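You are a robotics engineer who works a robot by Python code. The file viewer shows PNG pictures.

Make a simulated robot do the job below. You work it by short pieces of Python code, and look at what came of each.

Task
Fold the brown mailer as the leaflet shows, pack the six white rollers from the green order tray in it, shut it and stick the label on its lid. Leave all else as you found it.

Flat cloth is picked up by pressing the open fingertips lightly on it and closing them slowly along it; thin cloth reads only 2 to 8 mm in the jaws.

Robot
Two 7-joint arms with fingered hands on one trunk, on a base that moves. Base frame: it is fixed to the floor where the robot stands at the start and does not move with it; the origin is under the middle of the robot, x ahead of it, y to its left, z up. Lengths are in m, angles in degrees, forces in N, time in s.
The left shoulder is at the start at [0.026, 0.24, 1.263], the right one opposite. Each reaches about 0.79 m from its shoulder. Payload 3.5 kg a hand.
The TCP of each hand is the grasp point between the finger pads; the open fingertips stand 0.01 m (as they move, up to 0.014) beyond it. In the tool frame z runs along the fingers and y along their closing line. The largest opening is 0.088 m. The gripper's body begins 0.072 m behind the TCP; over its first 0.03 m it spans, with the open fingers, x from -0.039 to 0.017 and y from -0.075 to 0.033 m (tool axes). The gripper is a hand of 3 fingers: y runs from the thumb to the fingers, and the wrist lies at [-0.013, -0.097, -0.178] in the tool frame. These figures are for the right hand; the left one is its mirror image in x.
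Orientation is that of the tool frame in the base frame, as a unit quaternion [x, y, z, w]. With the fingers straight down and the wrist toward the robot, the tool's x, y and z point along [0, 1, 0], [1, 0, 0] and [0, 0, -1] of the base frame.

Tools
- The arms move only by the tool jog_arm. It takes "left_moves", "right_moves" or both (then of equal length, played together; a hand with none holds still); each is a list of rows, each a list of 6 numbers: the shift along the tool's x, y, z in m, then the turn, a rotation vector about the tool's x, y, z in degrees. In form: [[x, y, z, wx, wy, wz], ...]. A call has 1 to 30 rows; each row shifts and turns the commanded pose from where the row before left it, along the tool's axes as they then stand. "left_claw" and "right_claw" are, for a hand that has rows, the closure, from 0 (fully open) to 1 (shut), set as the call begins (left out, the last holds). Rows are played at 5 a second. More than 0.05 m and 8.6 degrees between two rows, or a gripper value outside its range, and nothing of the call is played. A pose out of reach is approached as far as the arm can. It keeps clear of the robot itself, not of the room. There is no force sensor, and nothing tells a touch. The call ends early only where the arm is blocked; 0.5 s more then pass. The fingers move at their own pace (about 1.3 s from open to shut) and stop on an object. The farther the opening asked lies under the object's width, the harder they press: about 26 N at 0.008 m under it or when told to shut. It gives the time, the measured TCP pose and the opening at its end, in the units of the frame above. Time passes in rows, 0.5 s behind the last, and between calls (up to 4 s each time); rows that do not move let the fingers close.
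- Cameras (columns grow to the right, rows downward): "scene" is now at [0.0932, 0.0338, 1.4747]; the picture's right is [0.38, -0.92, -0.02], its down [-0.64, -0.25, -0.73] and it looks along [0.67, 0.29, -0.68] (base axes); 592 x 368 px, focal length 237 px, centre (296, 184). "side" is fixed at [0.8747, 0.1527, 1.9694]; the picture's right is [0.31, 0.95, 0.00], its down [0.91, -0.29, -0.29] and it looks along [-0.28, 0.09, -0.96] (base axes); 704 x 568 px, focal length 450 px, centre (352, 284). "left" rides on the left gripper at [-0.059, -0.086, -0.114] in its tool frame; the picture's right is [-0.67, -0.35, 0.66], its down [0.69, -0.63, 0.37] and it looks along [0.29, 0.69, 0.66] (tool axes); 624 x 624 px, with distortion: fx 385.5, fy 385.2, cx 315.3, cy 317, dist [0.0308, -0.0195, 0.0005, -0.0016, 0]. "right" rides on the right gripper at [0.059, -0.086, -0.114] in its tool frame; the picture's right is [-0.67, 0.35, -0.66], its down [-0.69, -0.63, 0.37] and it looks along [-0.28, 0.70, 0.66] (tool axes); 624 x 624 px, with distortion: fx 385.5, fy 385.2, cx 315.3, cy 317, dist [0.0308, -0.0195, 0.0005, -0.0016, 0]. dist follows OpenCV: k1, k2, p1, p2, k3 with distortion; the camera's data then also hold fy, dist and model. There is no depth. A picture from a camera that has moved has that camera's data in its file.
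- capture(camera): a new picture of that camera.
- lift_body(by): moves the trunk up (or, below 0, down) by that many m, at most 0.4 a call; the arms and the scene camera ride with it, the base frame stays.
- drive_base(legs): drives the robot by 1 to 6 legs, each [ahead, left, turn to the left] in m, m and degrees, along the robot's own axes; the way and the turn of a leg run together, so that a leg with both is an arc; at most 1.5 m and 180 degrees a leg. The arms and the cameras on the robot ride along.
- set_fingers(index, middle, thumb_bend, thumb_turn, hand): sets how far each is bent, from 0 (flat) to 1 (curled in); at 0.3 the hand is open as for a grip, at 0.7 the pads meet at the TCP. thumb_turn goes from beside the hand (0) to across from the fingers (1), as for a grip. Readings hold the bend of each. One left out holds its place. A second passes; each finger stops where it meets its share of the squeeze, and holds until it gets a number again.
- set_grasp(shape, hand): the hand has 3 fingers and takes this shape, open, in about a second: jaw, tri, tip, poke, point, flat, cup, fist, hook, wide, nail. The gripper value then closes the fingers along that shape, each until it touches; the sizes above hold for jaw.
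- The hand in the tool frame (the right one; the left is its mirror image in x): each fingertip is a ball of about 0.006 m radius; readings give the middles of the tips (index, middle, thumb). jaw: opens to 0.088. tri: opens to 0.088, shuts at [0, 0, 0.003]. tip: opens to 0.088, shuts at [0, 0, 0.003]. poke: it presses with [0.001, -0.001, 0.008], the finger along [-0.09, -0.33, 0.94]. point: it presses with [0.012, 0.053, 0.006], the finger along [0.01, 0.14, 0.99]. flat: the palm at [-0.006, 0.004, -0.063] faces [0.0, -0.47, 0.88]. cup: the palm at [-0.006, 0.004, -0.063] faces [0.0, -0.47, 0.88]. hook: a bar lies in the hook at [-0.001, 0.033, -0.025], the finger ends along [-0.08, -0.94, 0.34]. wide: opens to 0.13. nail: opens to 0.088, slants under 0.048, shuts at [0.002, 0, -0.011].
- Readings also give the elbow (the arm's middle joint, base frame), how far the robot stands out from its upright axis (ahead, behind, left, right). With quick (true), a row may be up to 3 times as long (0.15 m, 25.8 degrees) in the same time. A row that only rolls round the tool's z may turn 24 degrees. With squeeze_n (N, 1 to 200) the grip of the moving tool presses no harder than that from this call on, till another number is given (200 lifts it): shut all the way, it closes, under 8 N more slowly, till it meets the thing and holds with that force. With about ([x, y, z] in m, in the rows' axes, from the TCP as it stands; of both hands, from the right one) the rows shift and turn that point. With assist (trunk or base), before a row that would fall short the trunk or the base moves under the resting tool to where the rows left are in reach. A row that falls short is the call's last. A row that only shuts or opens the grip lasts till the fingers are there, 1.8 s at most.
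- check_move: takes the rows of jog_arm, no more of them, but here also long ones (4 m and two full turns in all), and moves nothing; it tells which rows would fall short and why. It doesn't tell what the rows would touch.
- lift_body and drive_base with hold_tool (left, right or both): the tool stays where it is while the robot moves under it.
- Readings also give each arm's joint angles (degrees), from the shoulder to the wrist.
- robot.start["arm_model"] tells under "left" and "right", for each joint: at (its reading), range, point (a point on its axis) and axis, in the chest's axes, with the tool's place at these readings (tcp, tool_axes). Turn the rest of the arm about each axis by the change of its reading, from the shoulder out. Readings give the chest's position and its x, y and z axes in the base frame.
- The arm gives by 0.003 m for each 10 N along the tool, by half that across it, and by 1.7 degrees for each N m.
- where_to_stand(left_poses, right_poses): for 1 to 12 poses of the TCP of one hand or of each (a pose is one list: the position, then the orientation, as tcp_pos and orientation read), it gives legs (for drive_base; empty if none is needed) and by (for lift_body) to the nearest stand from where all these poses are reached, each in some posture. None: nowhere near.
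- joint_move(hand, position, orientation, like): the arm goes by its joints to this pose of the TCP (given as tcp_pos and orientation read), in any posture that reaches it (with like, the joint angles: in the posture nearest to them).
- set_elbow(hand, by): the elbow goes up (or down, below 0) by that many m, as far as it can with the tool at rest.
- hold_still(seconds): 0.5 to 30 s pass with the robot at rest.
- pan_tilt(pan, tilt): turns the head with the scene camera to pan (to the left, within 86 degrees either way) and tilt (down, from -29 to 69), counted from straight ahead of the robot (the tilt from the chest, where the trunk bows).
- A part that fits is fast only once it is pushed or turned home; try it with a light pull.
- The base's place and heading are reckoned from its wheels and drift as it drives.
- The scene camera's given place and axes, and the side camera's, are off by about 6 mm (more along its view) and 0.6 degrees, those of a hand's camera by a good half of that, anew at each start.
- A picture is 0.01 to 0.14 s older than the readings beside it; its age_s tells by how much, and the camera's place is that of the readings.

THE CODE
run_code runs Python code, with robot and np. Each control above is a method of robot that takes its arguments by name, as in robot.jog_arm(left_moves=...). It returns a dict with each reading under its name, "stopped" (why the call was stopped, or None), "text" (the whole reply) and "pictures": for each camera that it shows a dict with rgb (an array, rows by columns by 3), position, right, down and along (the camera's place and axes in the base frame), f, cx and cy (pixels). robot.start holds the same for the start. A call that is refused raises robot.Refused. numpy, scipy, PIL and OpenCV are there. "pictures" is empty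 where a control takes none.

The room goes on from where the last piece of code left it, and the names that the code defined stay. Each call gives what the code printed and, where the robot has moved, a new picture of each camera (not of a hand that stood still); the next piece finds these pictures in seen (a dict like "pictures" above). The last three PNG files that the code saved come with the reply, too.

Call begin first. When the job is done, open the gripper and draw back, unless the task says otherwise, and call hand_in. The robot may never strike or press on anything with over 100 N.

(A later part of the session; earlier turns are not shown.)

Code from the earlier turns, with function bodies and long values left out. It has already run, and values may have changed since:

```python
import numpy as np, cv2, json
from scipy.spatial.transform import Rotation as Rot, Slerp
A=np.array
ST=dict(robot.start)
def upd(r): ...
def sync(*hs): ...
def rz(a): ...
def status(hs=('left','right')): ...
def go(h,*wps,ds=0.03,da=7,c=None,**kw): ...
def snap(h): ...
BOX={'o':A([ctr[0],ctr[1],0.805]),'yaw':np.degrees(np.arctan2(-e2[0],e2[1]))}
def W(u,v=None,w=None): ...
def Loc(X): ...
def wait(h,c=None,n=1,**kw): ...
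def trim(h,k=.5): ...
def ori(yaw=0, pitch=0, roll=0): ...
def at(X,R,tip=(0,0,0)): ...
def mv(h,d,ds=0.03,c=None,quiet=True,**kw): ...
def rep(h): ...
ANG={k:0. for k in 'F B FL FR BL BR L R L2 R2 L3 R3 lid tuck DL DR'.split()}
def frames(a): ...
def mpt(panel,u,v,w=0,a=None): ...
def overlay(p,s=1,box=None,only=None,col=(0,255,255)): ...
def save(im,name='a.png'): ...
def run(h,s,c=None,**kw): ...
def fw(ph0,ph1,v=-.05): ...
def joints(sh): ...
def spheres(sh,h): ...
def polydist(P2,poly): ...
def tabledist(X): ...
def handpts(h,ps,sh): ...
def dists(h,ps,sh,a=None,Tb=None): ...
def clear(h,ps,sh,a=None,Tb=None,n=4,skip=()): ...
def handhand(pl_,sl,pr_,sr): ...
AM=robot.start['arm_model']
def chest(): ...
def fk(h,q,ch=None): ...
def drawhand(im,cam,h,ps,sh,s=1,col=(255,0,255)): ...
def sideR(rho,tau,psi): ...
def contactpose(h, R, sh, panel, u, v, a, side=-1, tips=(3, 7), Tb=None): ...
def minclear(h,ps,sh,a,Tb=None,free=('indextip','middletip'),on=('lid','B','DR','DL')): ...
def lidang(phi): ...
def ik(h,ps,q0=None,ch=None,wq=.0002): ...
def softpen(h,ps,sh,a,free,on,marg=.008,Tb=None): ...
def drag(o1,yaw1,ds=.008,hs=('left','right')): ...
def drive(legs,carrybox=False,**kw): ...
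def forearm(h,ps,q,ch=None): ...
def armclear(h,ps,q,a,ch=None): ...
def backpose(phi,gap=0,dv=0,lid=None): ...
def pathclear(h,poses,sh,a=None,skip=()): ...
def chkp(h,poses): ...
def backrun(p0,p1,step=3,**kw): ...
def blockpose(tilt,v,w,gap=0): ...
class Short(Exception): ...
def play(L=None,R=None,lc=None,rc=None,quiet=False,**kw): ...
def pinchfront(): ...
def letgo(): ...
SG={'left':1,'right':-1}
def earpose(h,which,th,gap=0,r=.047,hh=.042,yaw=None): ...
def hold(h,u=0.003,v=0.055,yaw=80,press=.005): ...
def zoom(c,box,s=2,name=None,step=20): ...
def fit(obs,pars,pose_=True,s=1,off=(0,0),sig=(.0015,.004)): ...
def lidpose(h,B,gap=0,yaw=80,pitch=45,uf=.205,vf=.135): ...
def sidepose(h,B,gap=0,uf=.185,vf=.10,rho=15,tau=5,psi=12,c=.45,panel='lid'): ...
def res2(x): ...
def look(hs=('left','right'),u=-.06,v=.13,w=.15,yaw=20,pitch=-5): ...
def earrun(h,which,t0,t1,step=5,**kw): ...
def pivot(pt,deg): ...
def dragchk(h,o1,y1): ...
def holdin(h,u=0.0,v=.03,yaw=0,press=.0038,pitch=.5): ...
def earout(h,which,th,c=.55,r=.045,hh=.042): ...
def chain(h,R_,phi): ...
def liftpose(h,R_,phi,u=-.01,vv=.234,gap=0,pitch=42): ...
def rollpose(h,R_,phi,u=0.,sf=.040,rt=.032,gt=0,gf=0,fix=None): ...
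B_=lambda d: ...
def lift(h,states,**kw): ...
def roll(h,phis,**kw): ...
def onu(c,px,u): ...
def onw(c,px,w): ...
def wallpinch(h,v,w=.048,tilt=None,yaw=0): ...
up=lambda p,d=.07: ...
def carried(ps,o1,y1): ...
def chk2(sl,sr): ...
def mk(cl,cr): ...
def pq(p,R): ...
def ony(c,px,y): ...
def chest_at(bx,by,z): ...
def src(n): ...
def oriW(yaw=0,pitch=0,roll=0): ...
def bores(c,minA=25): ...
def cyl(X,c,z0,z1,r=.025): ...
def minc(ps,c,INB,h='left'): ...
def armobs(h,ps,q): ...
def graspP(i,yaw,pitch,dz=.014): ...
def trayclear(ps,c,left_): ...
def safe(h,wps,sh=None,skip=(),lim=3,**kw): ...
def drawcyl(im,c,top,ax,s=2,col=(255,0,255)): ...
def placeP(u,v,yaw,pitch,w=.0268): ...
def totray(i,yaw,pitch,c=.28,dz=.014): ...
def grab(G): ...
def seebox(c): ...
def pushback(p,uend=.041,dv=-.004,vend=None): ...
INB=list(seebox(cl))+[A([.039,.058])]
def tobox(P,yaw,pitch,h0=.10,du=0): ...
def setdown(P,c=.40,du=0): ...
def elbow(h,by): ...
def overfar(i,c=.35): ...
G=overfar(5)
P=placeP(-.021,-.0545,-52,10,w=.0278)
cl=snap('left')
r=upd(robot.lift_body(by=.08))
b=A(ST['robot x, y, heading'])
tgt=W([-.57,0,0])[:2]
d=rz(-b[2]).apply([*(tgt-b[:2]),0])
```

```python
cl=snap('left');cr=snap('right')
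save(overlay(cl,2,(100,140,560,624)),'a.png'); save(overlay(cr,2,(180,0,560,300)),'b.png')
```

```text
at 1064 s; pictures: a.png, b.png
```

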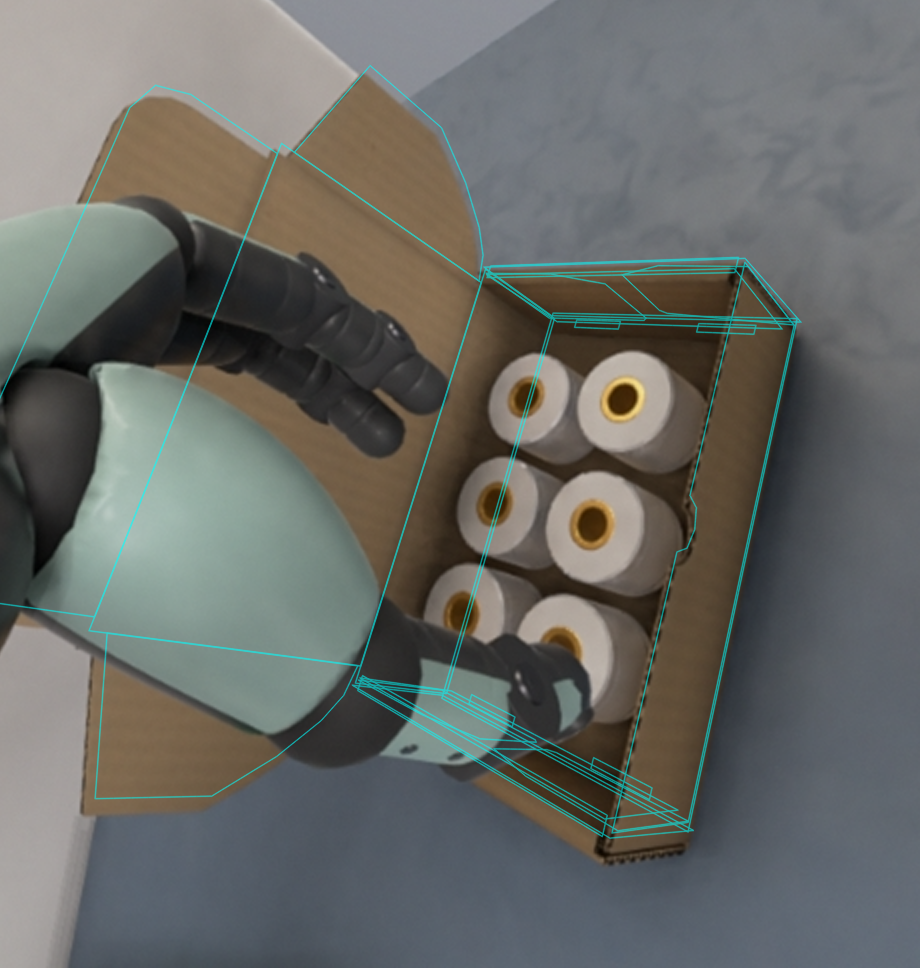

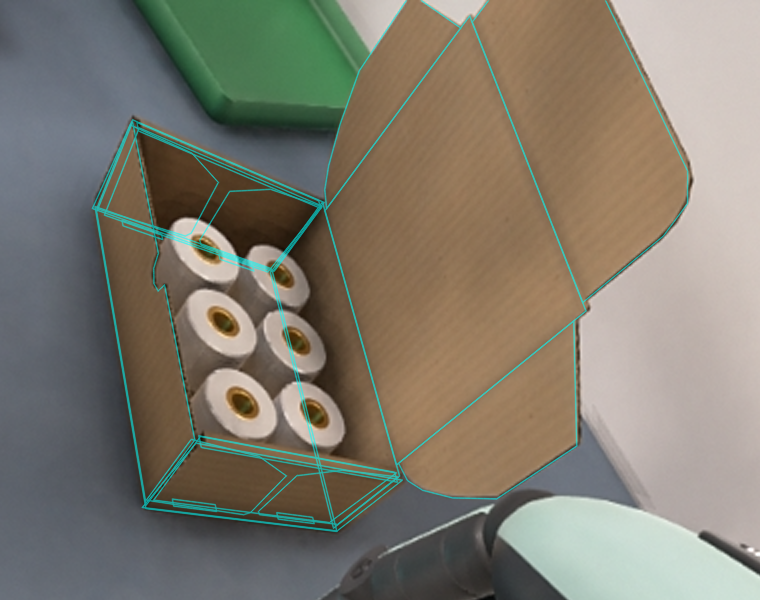

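```python
o=lambda c,m,px,off:(c,m,(px[0]+off[0],px[1]+off[1]))
a_=(200,280);b_=(360,0)
obs=[o(cl,('DR',.25,-.16),(363,73),a_),o(cl,('lid',.277,-.102),(273,151),a_),o(cl,('DL',.25,.16),(84,814),a_),o(cl,('F',-.138,.11),(607,851),a_),o(cl,('F',-.138,-.11),(741,270),a_),o(cl,('R',-.0725,-.113,-.002),(795,326),a_),o(cl,('L',-.0725,.113,-.002),(686,850),a_),
o(cr,('F',-.138,.11),(135,121),b_),o(cr,('F',-.138,-.11),(195,437),b_),o(cr,('R',-.0725,-.113,-.002),(144,506),b_),o(cr,('R',.0725,-.113,-.002),(337,531),b_),o(cr,('lid',.277,-.102),(587,309),b_),o(cr,('DR',.25,-.16),(579,443),b_)]
fit(obs,['lid','F'],s=2)
def sideO(h,rho,tau,psi):
    R=sideR(rho,tau,psi)
    if h=='left':
        Rb=rz(BOX['yaw']); R=Rb*Rot.from_matrix(np.diag([1,-1,1.])@(Rb.inv()*R).as_matrix()@np.diag([-1,1,1.]))
    return R
def dustpose(h,th,gap=0,rho=0,tau=15,psi=8,c=.3,uf=.216,d=.046):
    n_='DL' if h=='left' else 'DR'; a=dict(ANG); a[n_]=th
    p,R=contactpose(h,sideO(h,rho,tau,psi),c,n_,uf,SG[h]*(.102+d),a); n=rz(BOX['yaw']).apply(frames(a)[n_][:3,2]); return (p-n*gap,R),a
def tuckhold(h,v=0,d=.017,pitch=0): return at(mpt('tuck',.277+d,v,-.00125),ori(0,pitch))
HL=tuckhold('left',.02); print(Loc(HL[0]),clear('left',HL,.5),ik('left',HL))
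q=None
for th in(0,15,30,60,90,110,130):
    ps,a=dustpose('right',th); q,e,el=ik('right',ps,q); print(th,Loc(ps[0]).round(3),clear('right',ps,.3,a),'|',handhand(HL,1.,ps,.3),q.round(0),round(e*1000),el.round(2),armclear('right',ps,q,a))
```

```text
box [0.7538 0.0328 0.8025] -19.31 {'lid': '0.1±0.5', 'F': '86.7±0.7'} res [-0.3  0.1 -0.1  0.4 -0.2 -0.3  0.  -0.7 -0.   0.8  0.7  0.3  0.3 -0.5 -0.5 -0.4  0.1 -0.4  0.3  0.6  0.9  0.1 -0.1 -0.2 -0.8 -0. ]
  cam [ 0.8 -0.2  1.5] [0.08 0.12 0.  ]
  cam [-0.6 -0.7 -0. ] [ 0.14 -0.08 -0.12]
[0.071  0.02   0.2218] thenar-tuck:20 indextip-tuck:21 middletip-tuck:21 thumbtip-tuck:21 (array([109.8566,  35.9506, -82.7131,  73.8008,  95.7312, -83.8604,  90.4055]), np.float64(2.8284439807896785e-07), array([0.6587, 0.3476, 1.2046]))
0 [ 0.043 -0.155  0.147] indextip-DR:-0 middletip-DR:1 index-DR:5 middle-DR:9 | indextip/indextip:164 [ 49.  52. -34.  79. 141. -44.  22.] 0 [ 0.33 -0.28  0.99] arm-table:141
15 [ 0.031 -0.156  0.147] indextip-DR:-0 middletip-DR:2 index-DR:7 middle-DR:12 | indextip/indextip:165 [ 47.  54. -33.  82. 140. -42.  22.] 0 [ 0.32 -0.29  0.99] arm-table:141
30 [ 0.02  -0.154  0.147] indextip-DR:0 middletip-DR:3 index-DR:9 middle-DR:15 | indextip/indextip:164 [ 46.  55. -33.  86. 139. -40.  23.] 0 [ 0.31 -0.29  0.99] arm-table:141
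60 [-0.    -0.14   0.147] indextip-DR:0 middletip-DR:3 index-DR:10 middle-DR:16 | indextip/indextip:156 [ 44.  57. -35.  92. 136. -35.  25.] 0 [ 0.29 -0.3   0.99] arm-table:141
90 [-0.011 -0.118  0.147] indextip-DR:0 middletip-DR:3 index-DR:9 middle-DR:14 | thumbtip/indextip:140 [ 45.  58. -38.  97. 132. -29.  27.] 0 [ 0.3  -0.3   0.99] arm-table:141
110 [-0.011 -0.102  0.147] indextip-DR:-0 middletip-DR:3 index-DR:7 middle-DR:10 | thumbtip/indextip:126 [ 47.  57. -41.  97. 129. -26.  29.] 0 [ 0.31 -0.29  0.99] arm-table:141
130 [-0.006 -0.086  0.147] indextip-DR:0 middletip-DR:2 index-DR:4 middle-DR:5 | thumbtip/indextip:112 [ 50.  56. -44.  96. 127. -24.  30.] 0 [ 0.32 -0.29  1.  ] arm-table:141
at 1064 s; pictures: none, as the robot has not moved
```

```python
trim('left');trim('right')
safe('left',[at([-.07,.02,.31],ori(-10,0)),up(HL,.075)],.5,c=.5,quiet=True); trim('left')
safe('left',[HL],.5,ds=.015,quiet=True)
ps,a=dustpose('right',0,gap=.012)
safe('right',[(ps[0]+B_([-.03,-.10,.03]),ps[1]),(ps[0]+B_([0,-.04,0]),ps[1])],.3,c=.3,quiet=True); trim('right')
safe('right',[ps],.3,ds=.012,quiet=True); status(); print(ST['left_elbow'],ST['right_elbow'])
cl=snap('left');cr=snap('right'); save(overlay(cl,2),'a.png'); save(overlay(cr,2),'b.png')
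```

```text
clear indextip-tuck:25 at 8/10
clear thenar-tuck:20 at 2/3
clear indextip-DR:26 at 14/15
clear indextip-DR:12 at 1/2
left p [0.8287 0.0278 1.0245] err mm [ 1.2 -0.4  0.2] rot [ 0.  -0.3 -0.1] w 0.0445 J [112.8, 36.6, -86.6, 74.5, 97.5, -81.5, 90.6]
right p [ 0.7544 -0.1315  0.9501] err mm [0.2 0.6 0.6] rot [-0.1  0.1  0. ] w 0.0639 J [45.0, 36.2, -9.2, 75.6, 119.1, -64.0, 37.5]
[0.6533, 0.3515, 1.2193] [0.3456, -0.232, 0.9316]
at 1074 s; pictures: scene, right, left, side, a.png, b.png
```

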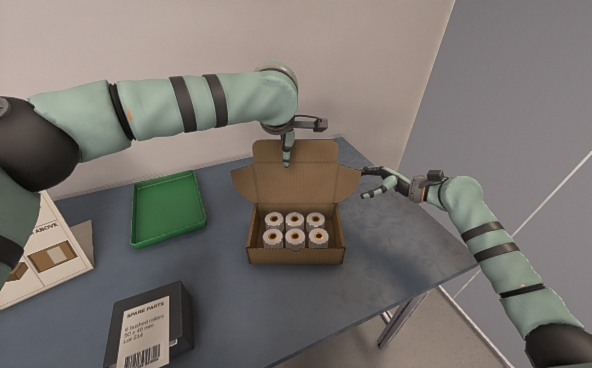

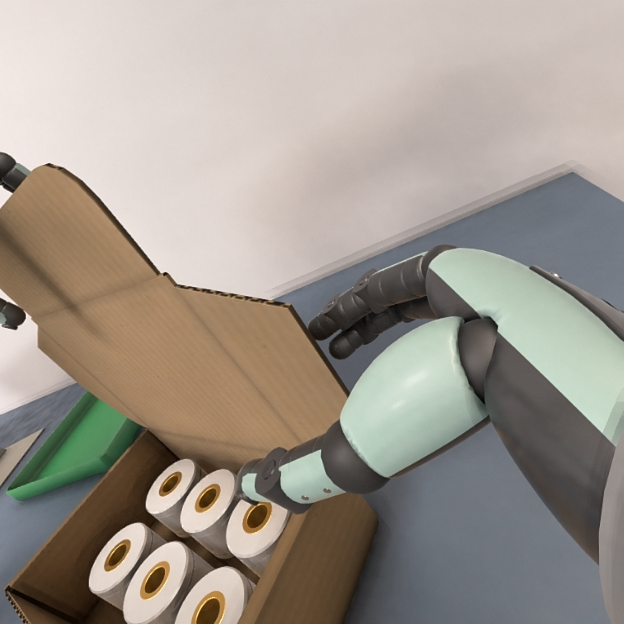

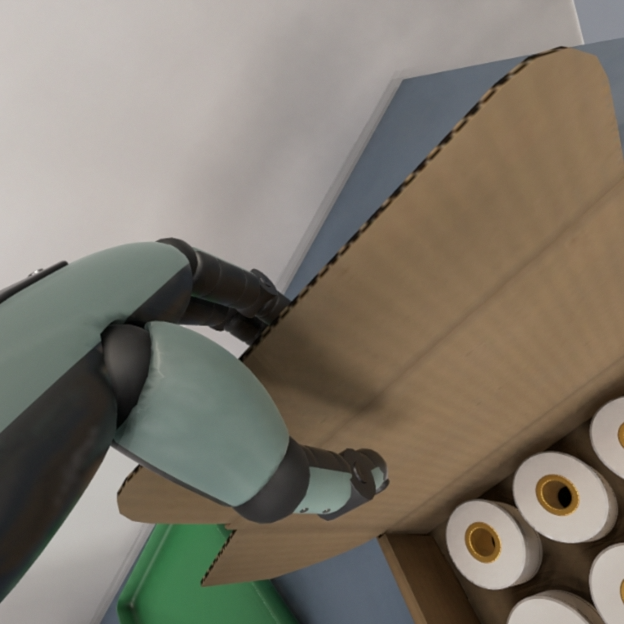

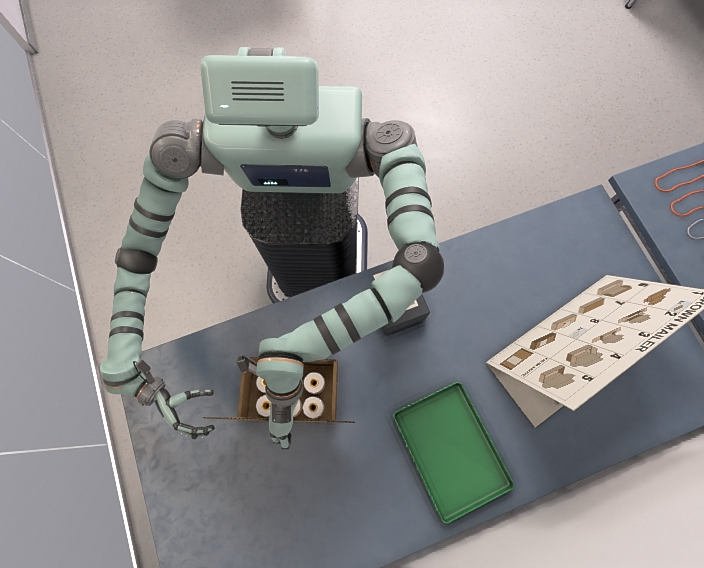

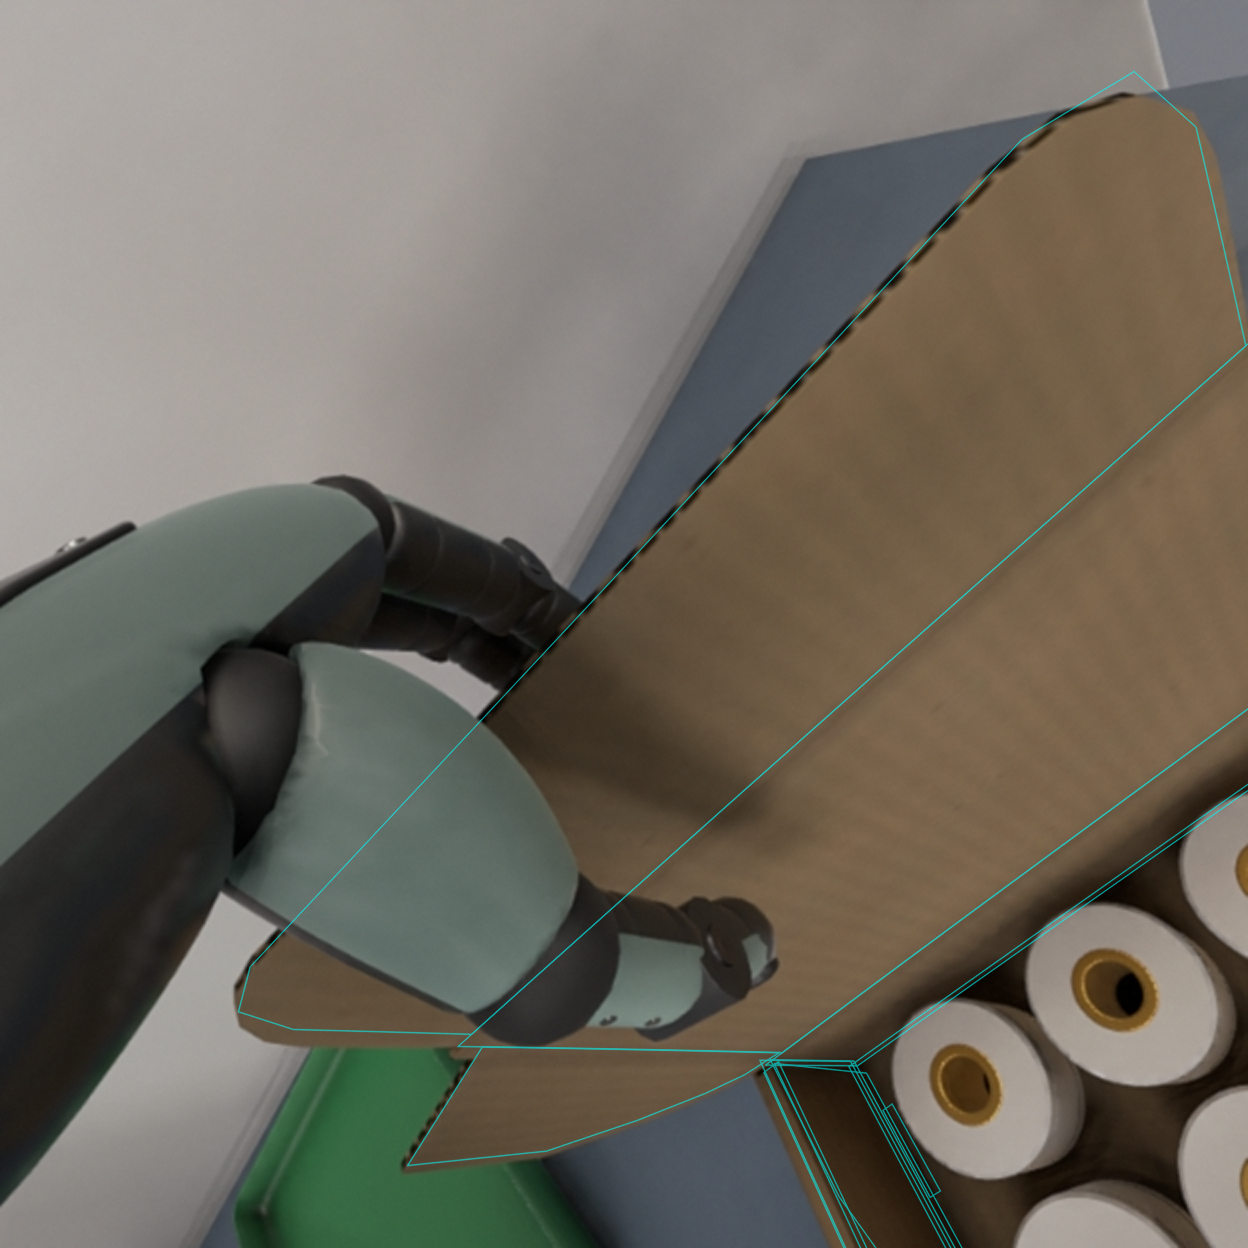

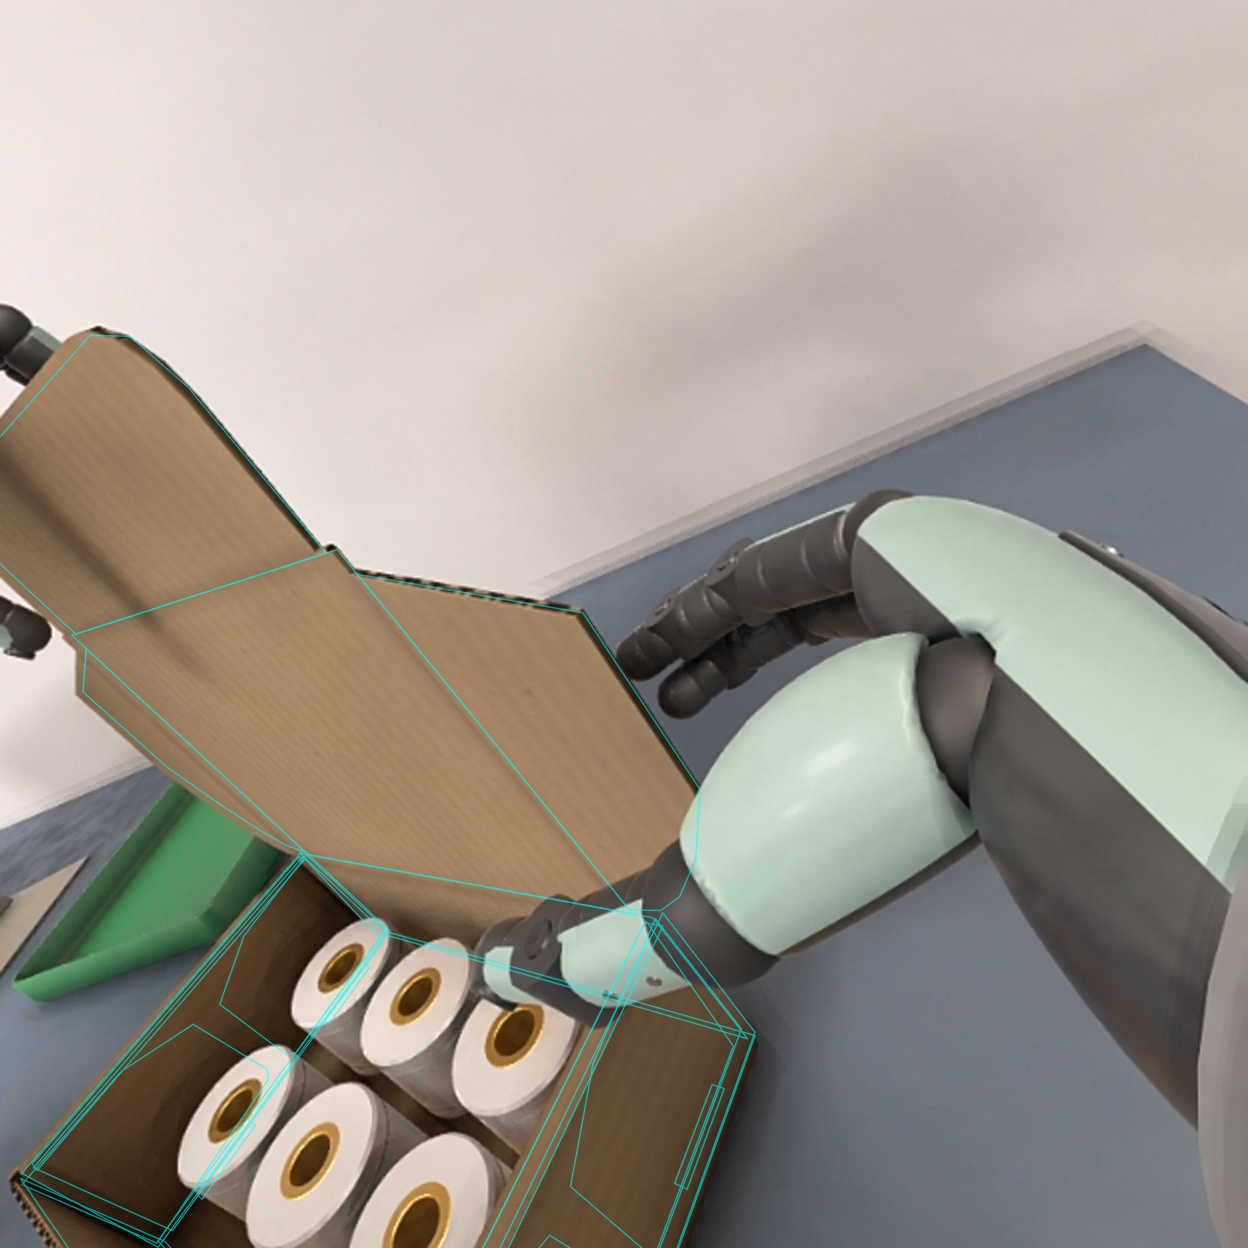

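```python
wait('left',c=1,n=2,squeeze_n=15); rep('left')
def dustrun(h,t0,t1,step=4,**kw):
    n=int(np.ceil(abs(t1-t0)/step)); run(h,[dustpose(h,t,**kw)[0] for t in np.linspace(t0,t1,n+1)],quiet=True); ANG['DL' if h=='left' else 'DR']=t1; rep(h)
go('right',dustpose('right',0)[0],ds=.006,quiet=True)
dustrun('right',0,60); rep('left')
cr=snap('right'); save(overlay(cr,2,(0,130,440,624)),'a.png')
```

```text
l cmd [ 71.   20.  221.8] err [ 1.3  0.2 -0.1] tips [[73.2, 13.5, 218.6], [74.7, 29.6, 218.9], [63.1, 20.6, 220.8]] bend [0.7, 0.71, 0.67, 1.0]
r cmd [  -0.3 -140.3  147. ] err [ 2.1 -0.6 -0.4] tips [[36.8, -131.8, 151.3], [38.1, -133.6, 136.7], [-35.1, -143.3, 146.1]] bend [0.42, 0.42, 0.41, 0.99]
l cmd [ 71.   20.  221.8] err [ 1.1 -0.3 -0.2] tips [[71.6, 13.1, 218.1], [74.3, 28.2, 218.3], [62.8, 20.1, 220.8]] bend [0.71, 0.71, 0.67, 1.0]
at 1081 s; pictures: scene, right, left, side, a.png
```

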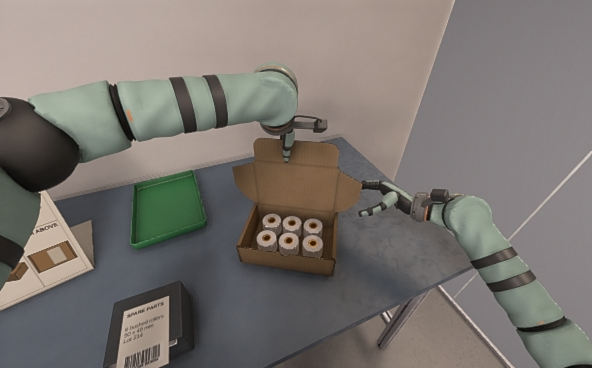

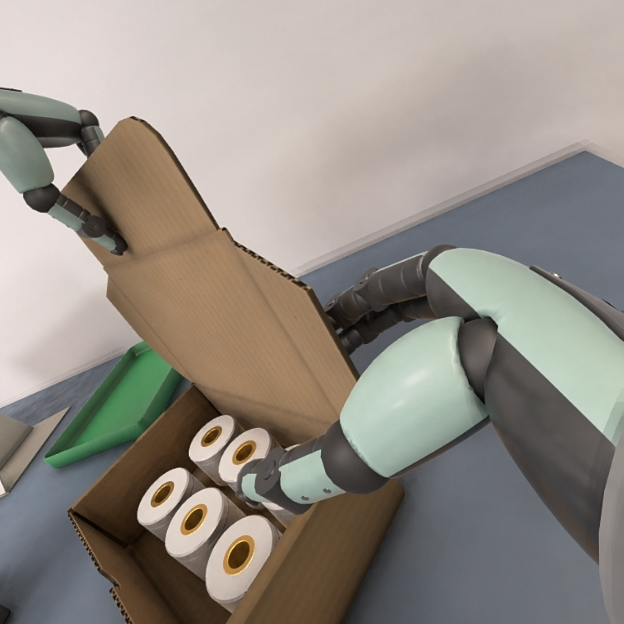

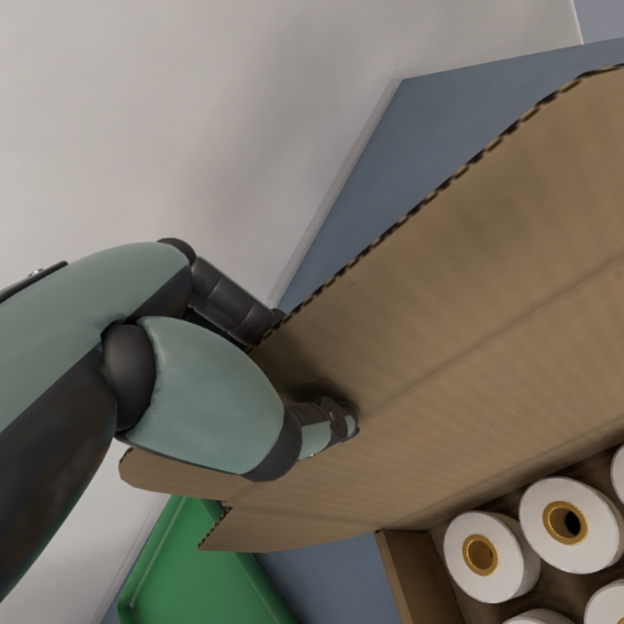

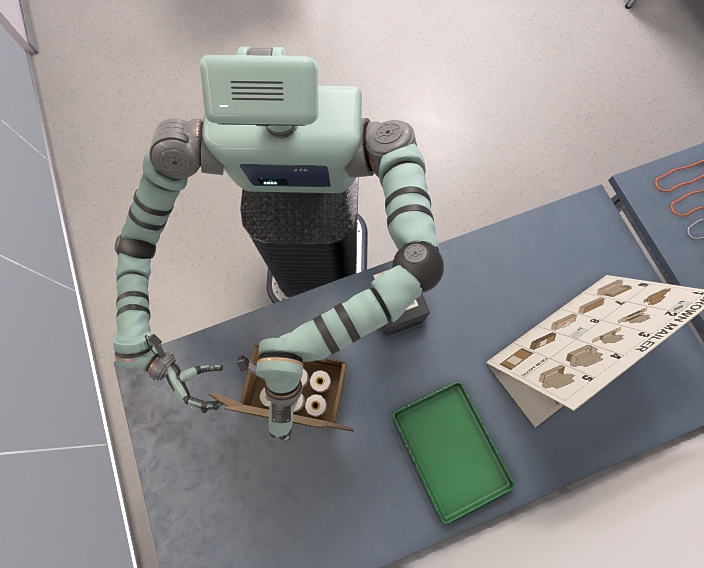

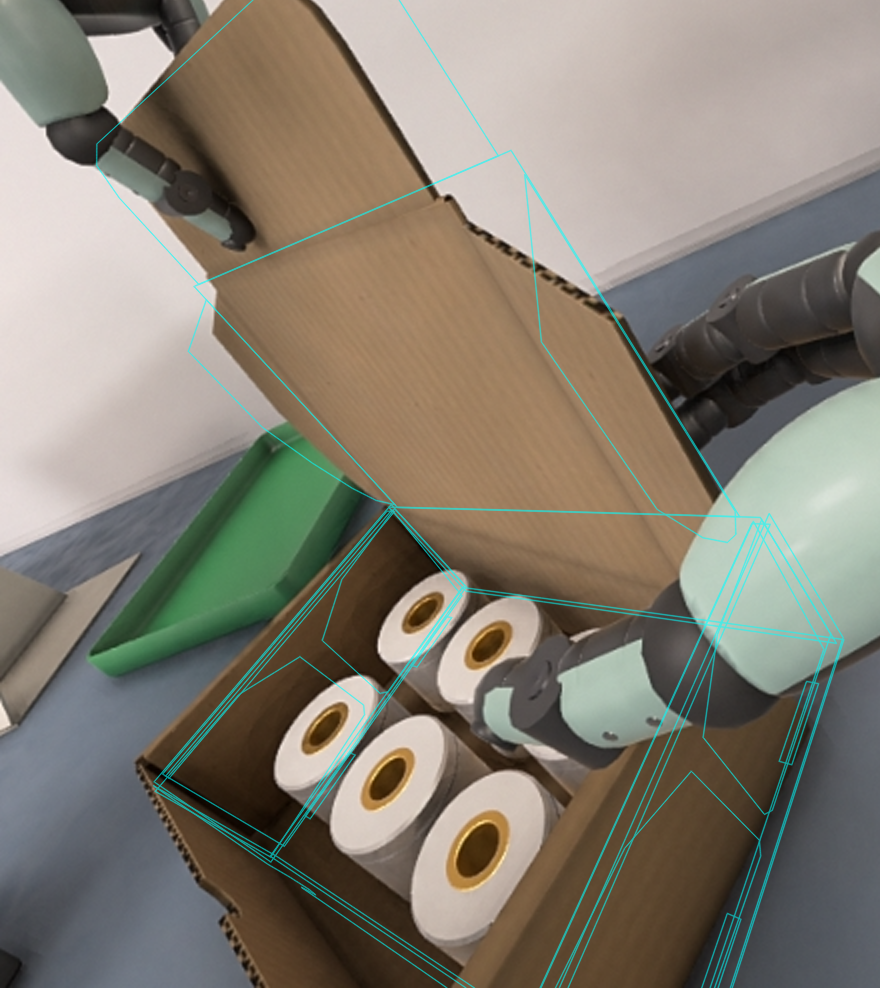

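```python
mv('right',[.03,-.012,0],ds=.008); mv('right',[0,-.045,0.0],ds=.015)
wait('left',c=.45,n=2); mv('left',[0,0,.075],ds=.015)
cl=snap('left');cr=snap('right'); save(overlay(cl,2),'a.png'); save(overlay(cr,2),'b.png')
```

```text
at 1086 s; pictures: scene, right, left, side, a.png, b.png
```

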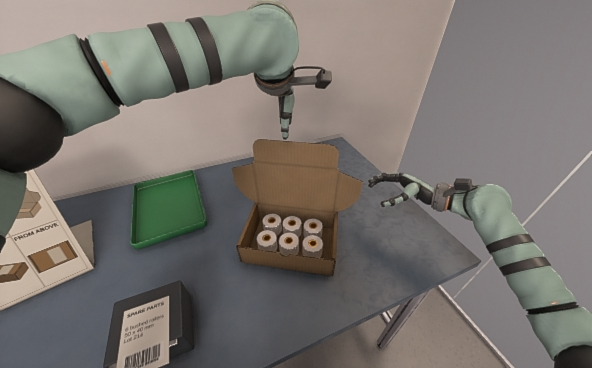

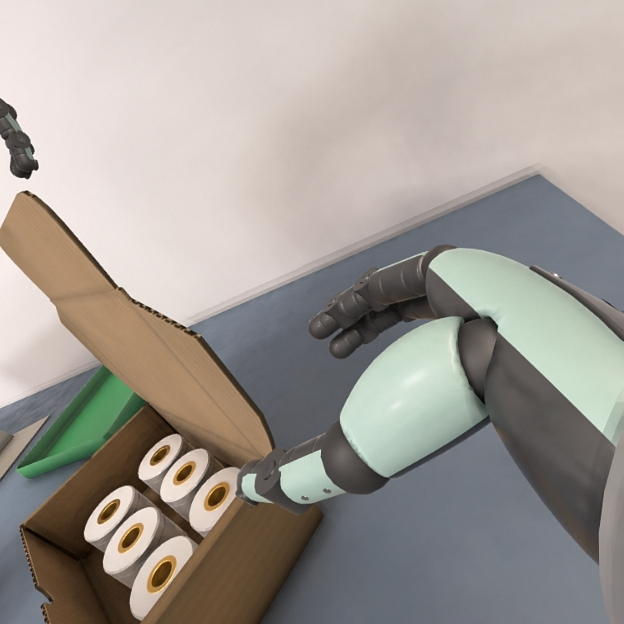

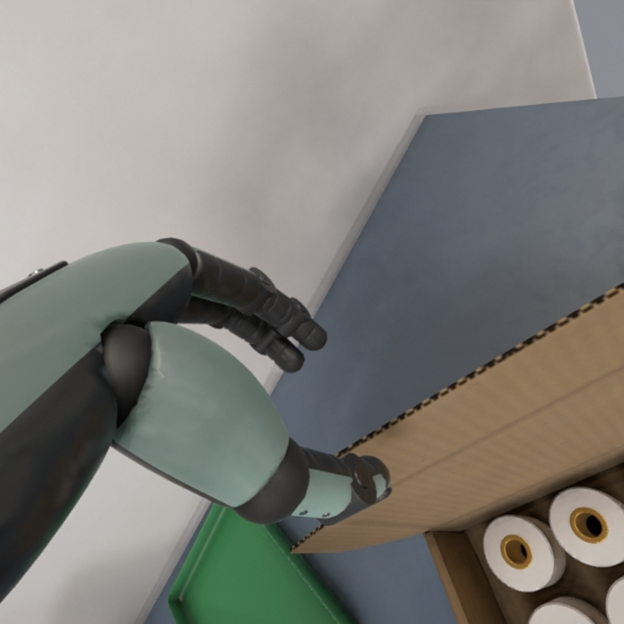

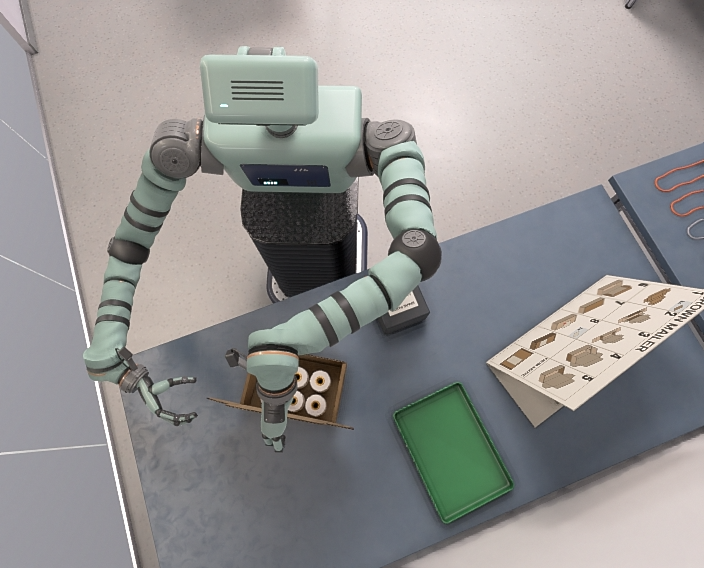

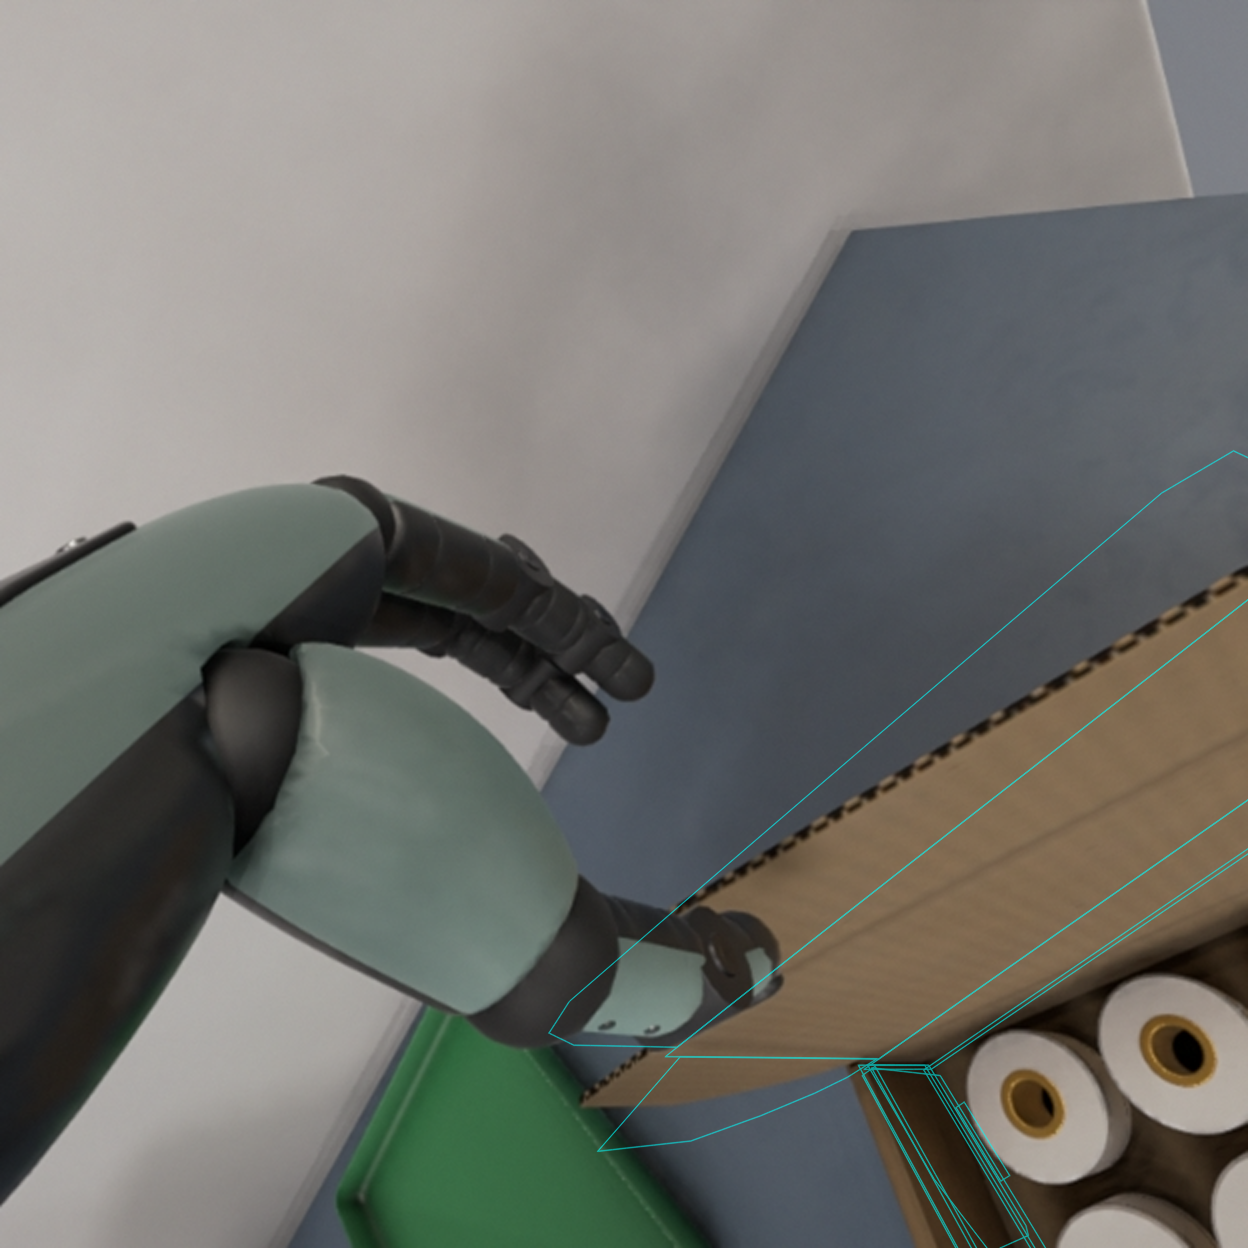

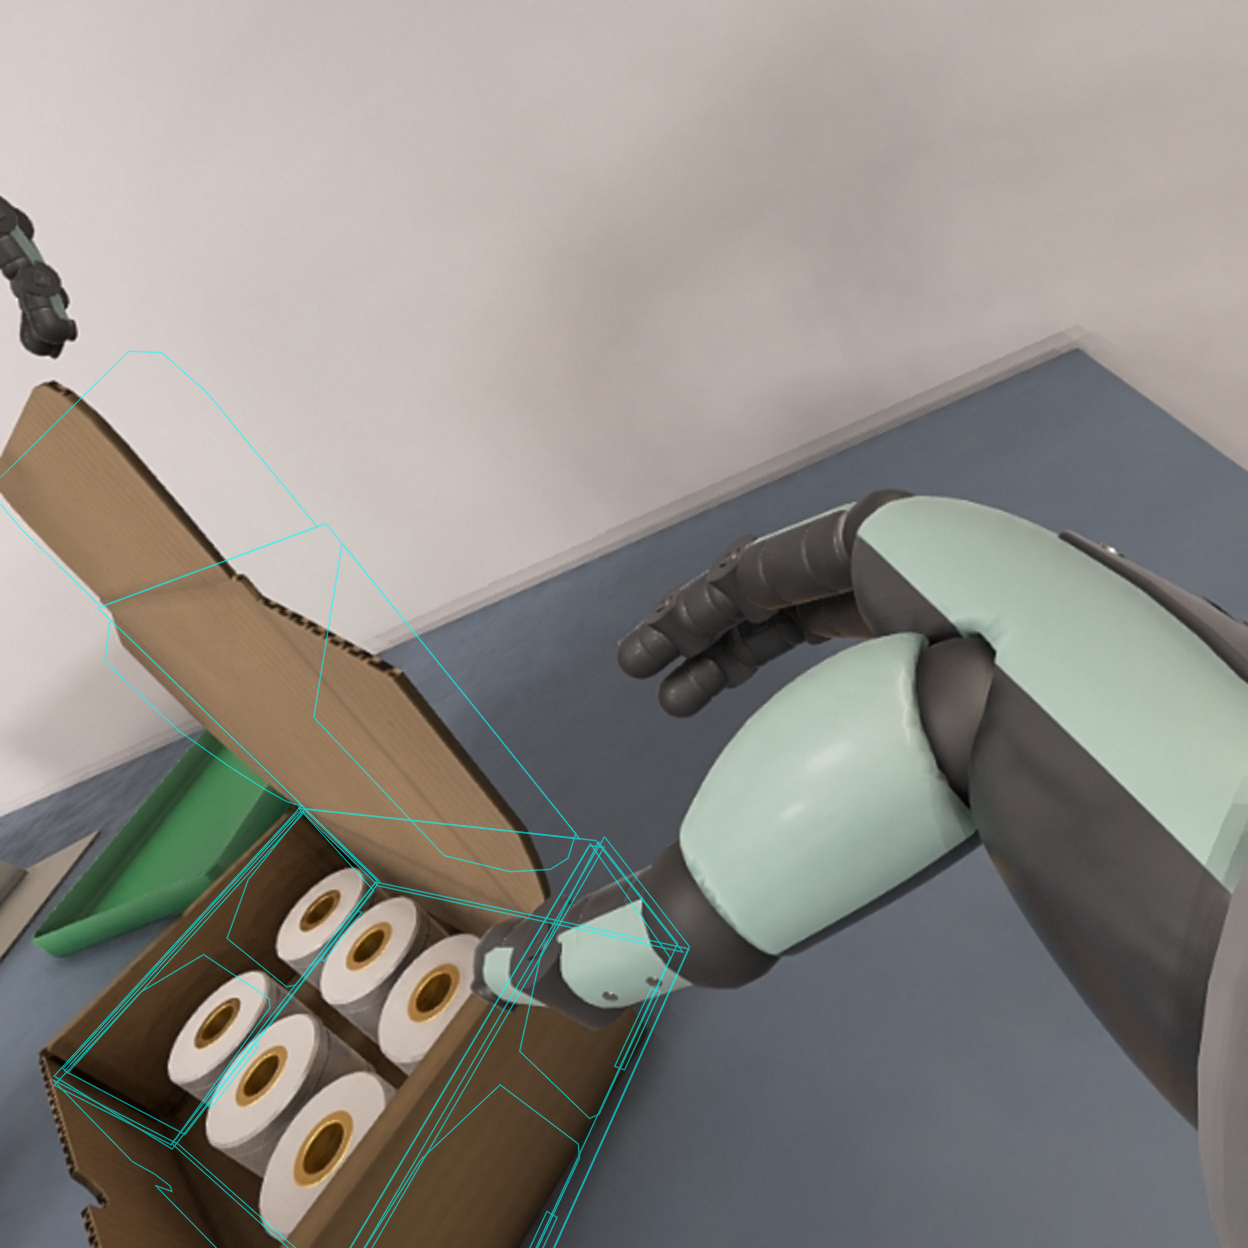

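```python
ANG['DR']=10; BOX['yaw']=-28; BOX['o']=A([.745,.045,.8025])
obs=[(cr,('lid',.277,-.102),(237,577)),(cr,('DR',.25,-.16),(398,671)),(cr,('F',-.138,.11),(46,1056)),(cr,('F',-.138,.011),(76,1171)),(cr,('F',-.138,-.011),(86,1212)),(cr,('R',.0725,-.113,-.002),(645,1027)),(cr,('B',.139,.11),(297,804)),(cl,('DL',.25,.16),(583,1104)),(cl,('B',.139,.11),(857,1066))]
fit(obs,['lid','DR'],s=2); print(seebox(cr),seebox(cl)); save(overlay(cr,2,(0,130,440,624)),'a.png')
for h,v in(('left',-.072),('right',.072)):
  for pitch in(0,15):
    H=tuckhold(h,v,.015,pitch); q,e,el=ik(h,H,q0=[109,36,-82,74,96,-84,90] if h=='right' else None); print(h,pitch,q.round(0),round(e*1000),el.round(2),clear(h,H,.5))
```

```text
box [0.744  0.0512 0.8025] -28.62 {'lid': '-2.2±0.4', 'DR': '1.2±0.8'} res [ 0.9  1.   0.4  0.5 -1.2 -0.  -0.4  0.9 -0.6 -2.1  0.4  0.1  0.3 -0.2 -0.   0.2  0.2 -0.2]
  cam [1.2 1.6 1.4] [-0.09 -0.05  0.35]
  cam [ 0.3  0.2 -0.2] [-0.03  0.03 -0.03]
[[-0.0177 -0.0591]
 [ 0.0379 -0.0545]
 [-0.0197  0.0011]] [[0.04   0.0035]
 [0.0402 0.0595]]
left 0 [115.  25. -86.  68.  98. -79.  86.] 0 [0.64 0.29 1.21] thenar-tuck:20 palm-tuck:21 indextip-tuck:21 index-tuck:21
left 15 [111.  30. -85.  83.  75. -78. 103.] 0 [0.65 0.31 1.2 ] index-tuck:11 middle-tuck:14 thumbtip-tuck:19 thumbtip-lid:19
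right 0 [115.  15. -85.  50. 100. -91. 100.] 0 [ 0.52 -0.05  1.2 ] thenar-tuck:20 palm-tuck:21 indextip-tuck:21 index-tuck:21
right 15 [115.  18. -88.  66.  83. -91. 117.] 0 [ 0.52 -0.07  1.2 ] index-tuck:11 middle-tuck:14 thumbtip-tuck:19 thumbtip-lid:19
at 1086 s; pictures: a.png
```

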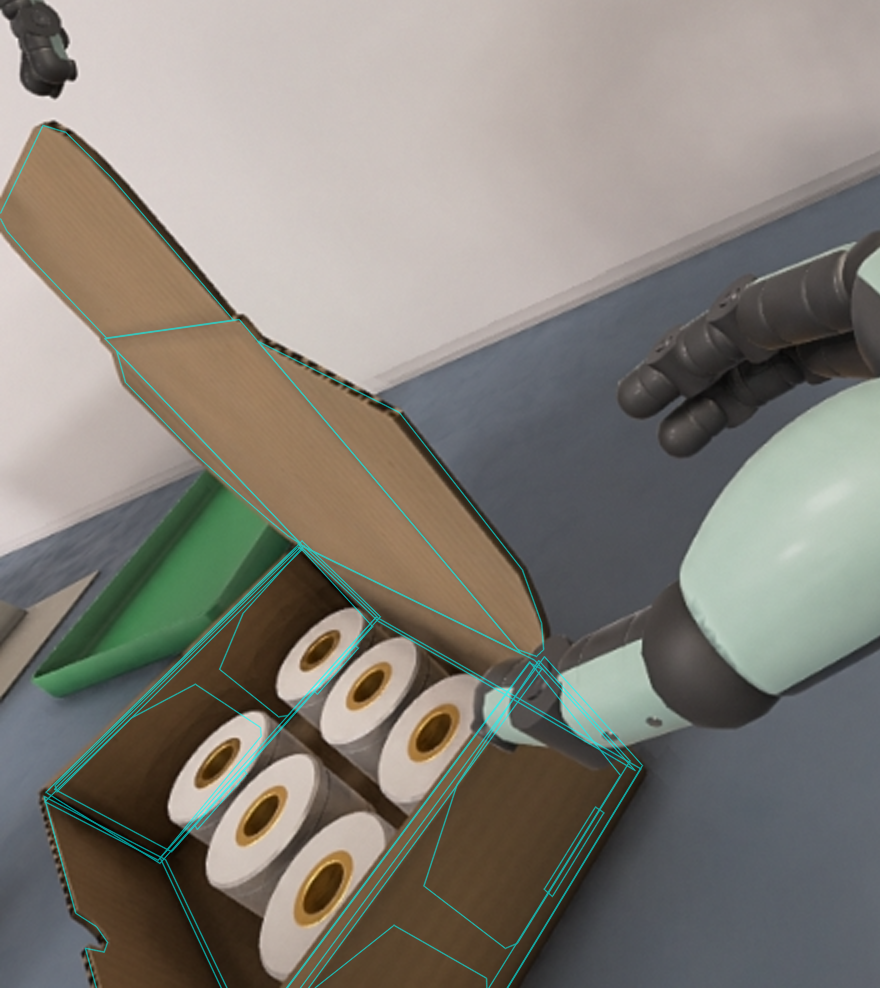

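```python
def dustpinch(h,th,phi=None,gam=0,uf=.230,d=.041,lid=None,out=True,gap=0):
    n_='DL' if h=='left' else 'DR'; s=SG[h]; a=dict(ANG); a[n_]=th
    if lid is not None: a['lid']=lid
    X=mpt(n_,uf,s*(.102+d),-.00125,a); b=dict(a); b[n_]=th if phi is None else phi; T=frames(b)[n_][:3,:3]
    ex,ey,n=T[:,0],T[:,1]*s,T[:,2]; g=np.radians(gam); z=-np.cos(g)*ex-np.sin(g)*ey; y=n if out else -n
    R=rz(BOX['yaw'])*Rot.from_matrix(np.stack([np.cross(y,z),y,z],1))
    return (W(X)-R.apply([0,0,.003+gap]),R),a
rng=np.random.default_rng(0)
rg={h:A(AM[h]['range']) for h in('left','right')}; print(rg)
def iks(h,ps,n=14,ch=None):
    out=[]
    for i in range(n):
        q0=rg[h][:,0]+rng.random(7)*(rg[h][:,1]-rg[h][:,0]); q,e,el=ik(h,ps,q0,ch)
        if e<.002: out.append((q,el))
    return out
def trackik(h,poses,q0,ch=None):
    q=q0; E=[];Z=[]
    for ps in poses:
        q,e,el=ik(h,ps,q,ch); E.append(e); Z.append(el[2])
    return q,max(E),min(Z)
for h in('left','right'):
  for gam in(0,30,60):
    ps=[dustpinch(h,t,p,gam)[0] for t,p in((0,10),(30,40),(60,60),(90,80),(110,95),(130,105))]
    S_=iks(h,ps[-1],10); res_=[]
    for q,el in S_:
        q1,e,z=trackik(h,ps[::-1],q); res_.append((round(e*1000),round(z,2),q.round(0).tolist(),q1.round(0).tolist()))
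    res_.sort(key=lambda t:(t[0],-t[1])); print(h,gam,len(S_),res_[:2])
```

```text
{'left': array([[ -66.,  170.],
       [ -23.,  147.],
       [-147.,  147.],
       [   2.,  144.],
       [-164.,  164.],
       [-164.,  164.],
       [-172.,  172.]]), 'right': array([[ -66.,  170.],
       [ -23.,  147.],
       [-147.,  147.],
       [   2.,  144.],
       [-164.,  164.],
       [-164.,  164.],
       [-172.,  172.]])}
left 0 9 [(74, np.float64(1.14), [124.0, 34.0, -141.0, 60.0, -4.0, 65.0, 76.0], [108.0, 16.0, -141.0, 12.0, -83.0, 158.0, -56.0]), (74, np.float64(1.14), [122.0, 37.0, -134.0, 60.0, -158.0, -64.0, -65.0], [108.0, 16.0, -141.0, 12.0, -125.0, -158.0, -99.0])]
left 30 7 [(66, np.float64(1.13), [130.0, 47.0, -134.0, 93.0, -5.0, 13.0, 81.0], [101.0, 25.0, -106.0, 11.0, -93.0, 158.0, -64.0]), (66, np.float64(1.13), [129.0, 48.0, -132.0, 93.0, -14.0, 13.0, 89.0], [101.0, 25.0, -106.0, 11.0, -93.0, 158.0, -64.0])]
left 60 3 [(69, np.float64(1.1), [132.0, 45.0, -141.0, 110.0, -13.0, -38.0, 98.0], [94.0, 30.0, -105.0, 13.0, -72.0, 158.0, -76.0]), (69, np.float64(1.03), [64.0, 52.0, -50.0, 111.0, -158.0, 53.0, 140.0], [94.0, 30.0, -105.0, 13.0, -72.0, 158.0, -76.0])]
right 0 6 [(29, np.float64(1.04), [73.0, 36.0, -34.0, 81.0, -132.0, 96.0, 134.0], [107.0, 18.0, -135.0, 12.0, -77.0, 158.0, -35.0]), (35, np.float64(1.15), [132.0, -16.0, 141.0, 81.0, 77.0, 100.0, 46.0], [111.0, 6.0, 141.0, 24.0, 1.0, 158.0, -50.0])]
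right 30 6 [(0, np.float64(1.15), [140.0, 39.0, -141.0, 103.0, -144.0, 11.0, -114.0], [104.0, 30.0, -121.0, 22.0, -133.0, -135.0, -111.0]), (0, np.float64(1.15), [124.0, 51.0, -117.0, 104.0, 72.0, -31.0, 35.0], [107.0, 28.0, -141.0, 22.0, -35.0, 135.0, -36.0])]
right 60 7 [(0, np.float64(1.12), [113.0, 49.0, -109.0, 116.0, 38.0, -69.0, 63.0], [93.0, 45.0, -97.0, 41.0, -41.0, 115.0, -35.0]), (1, np.float64(0.86), [39.0, -11.0, -8.0, 114.0, 20.0, -93.0, -41.0], [72.0, 25.0, 2.0, 40.0, 158.0, -156.0, -87.0])]
at 1086 s; pictures: none, as the robot has not moved
```

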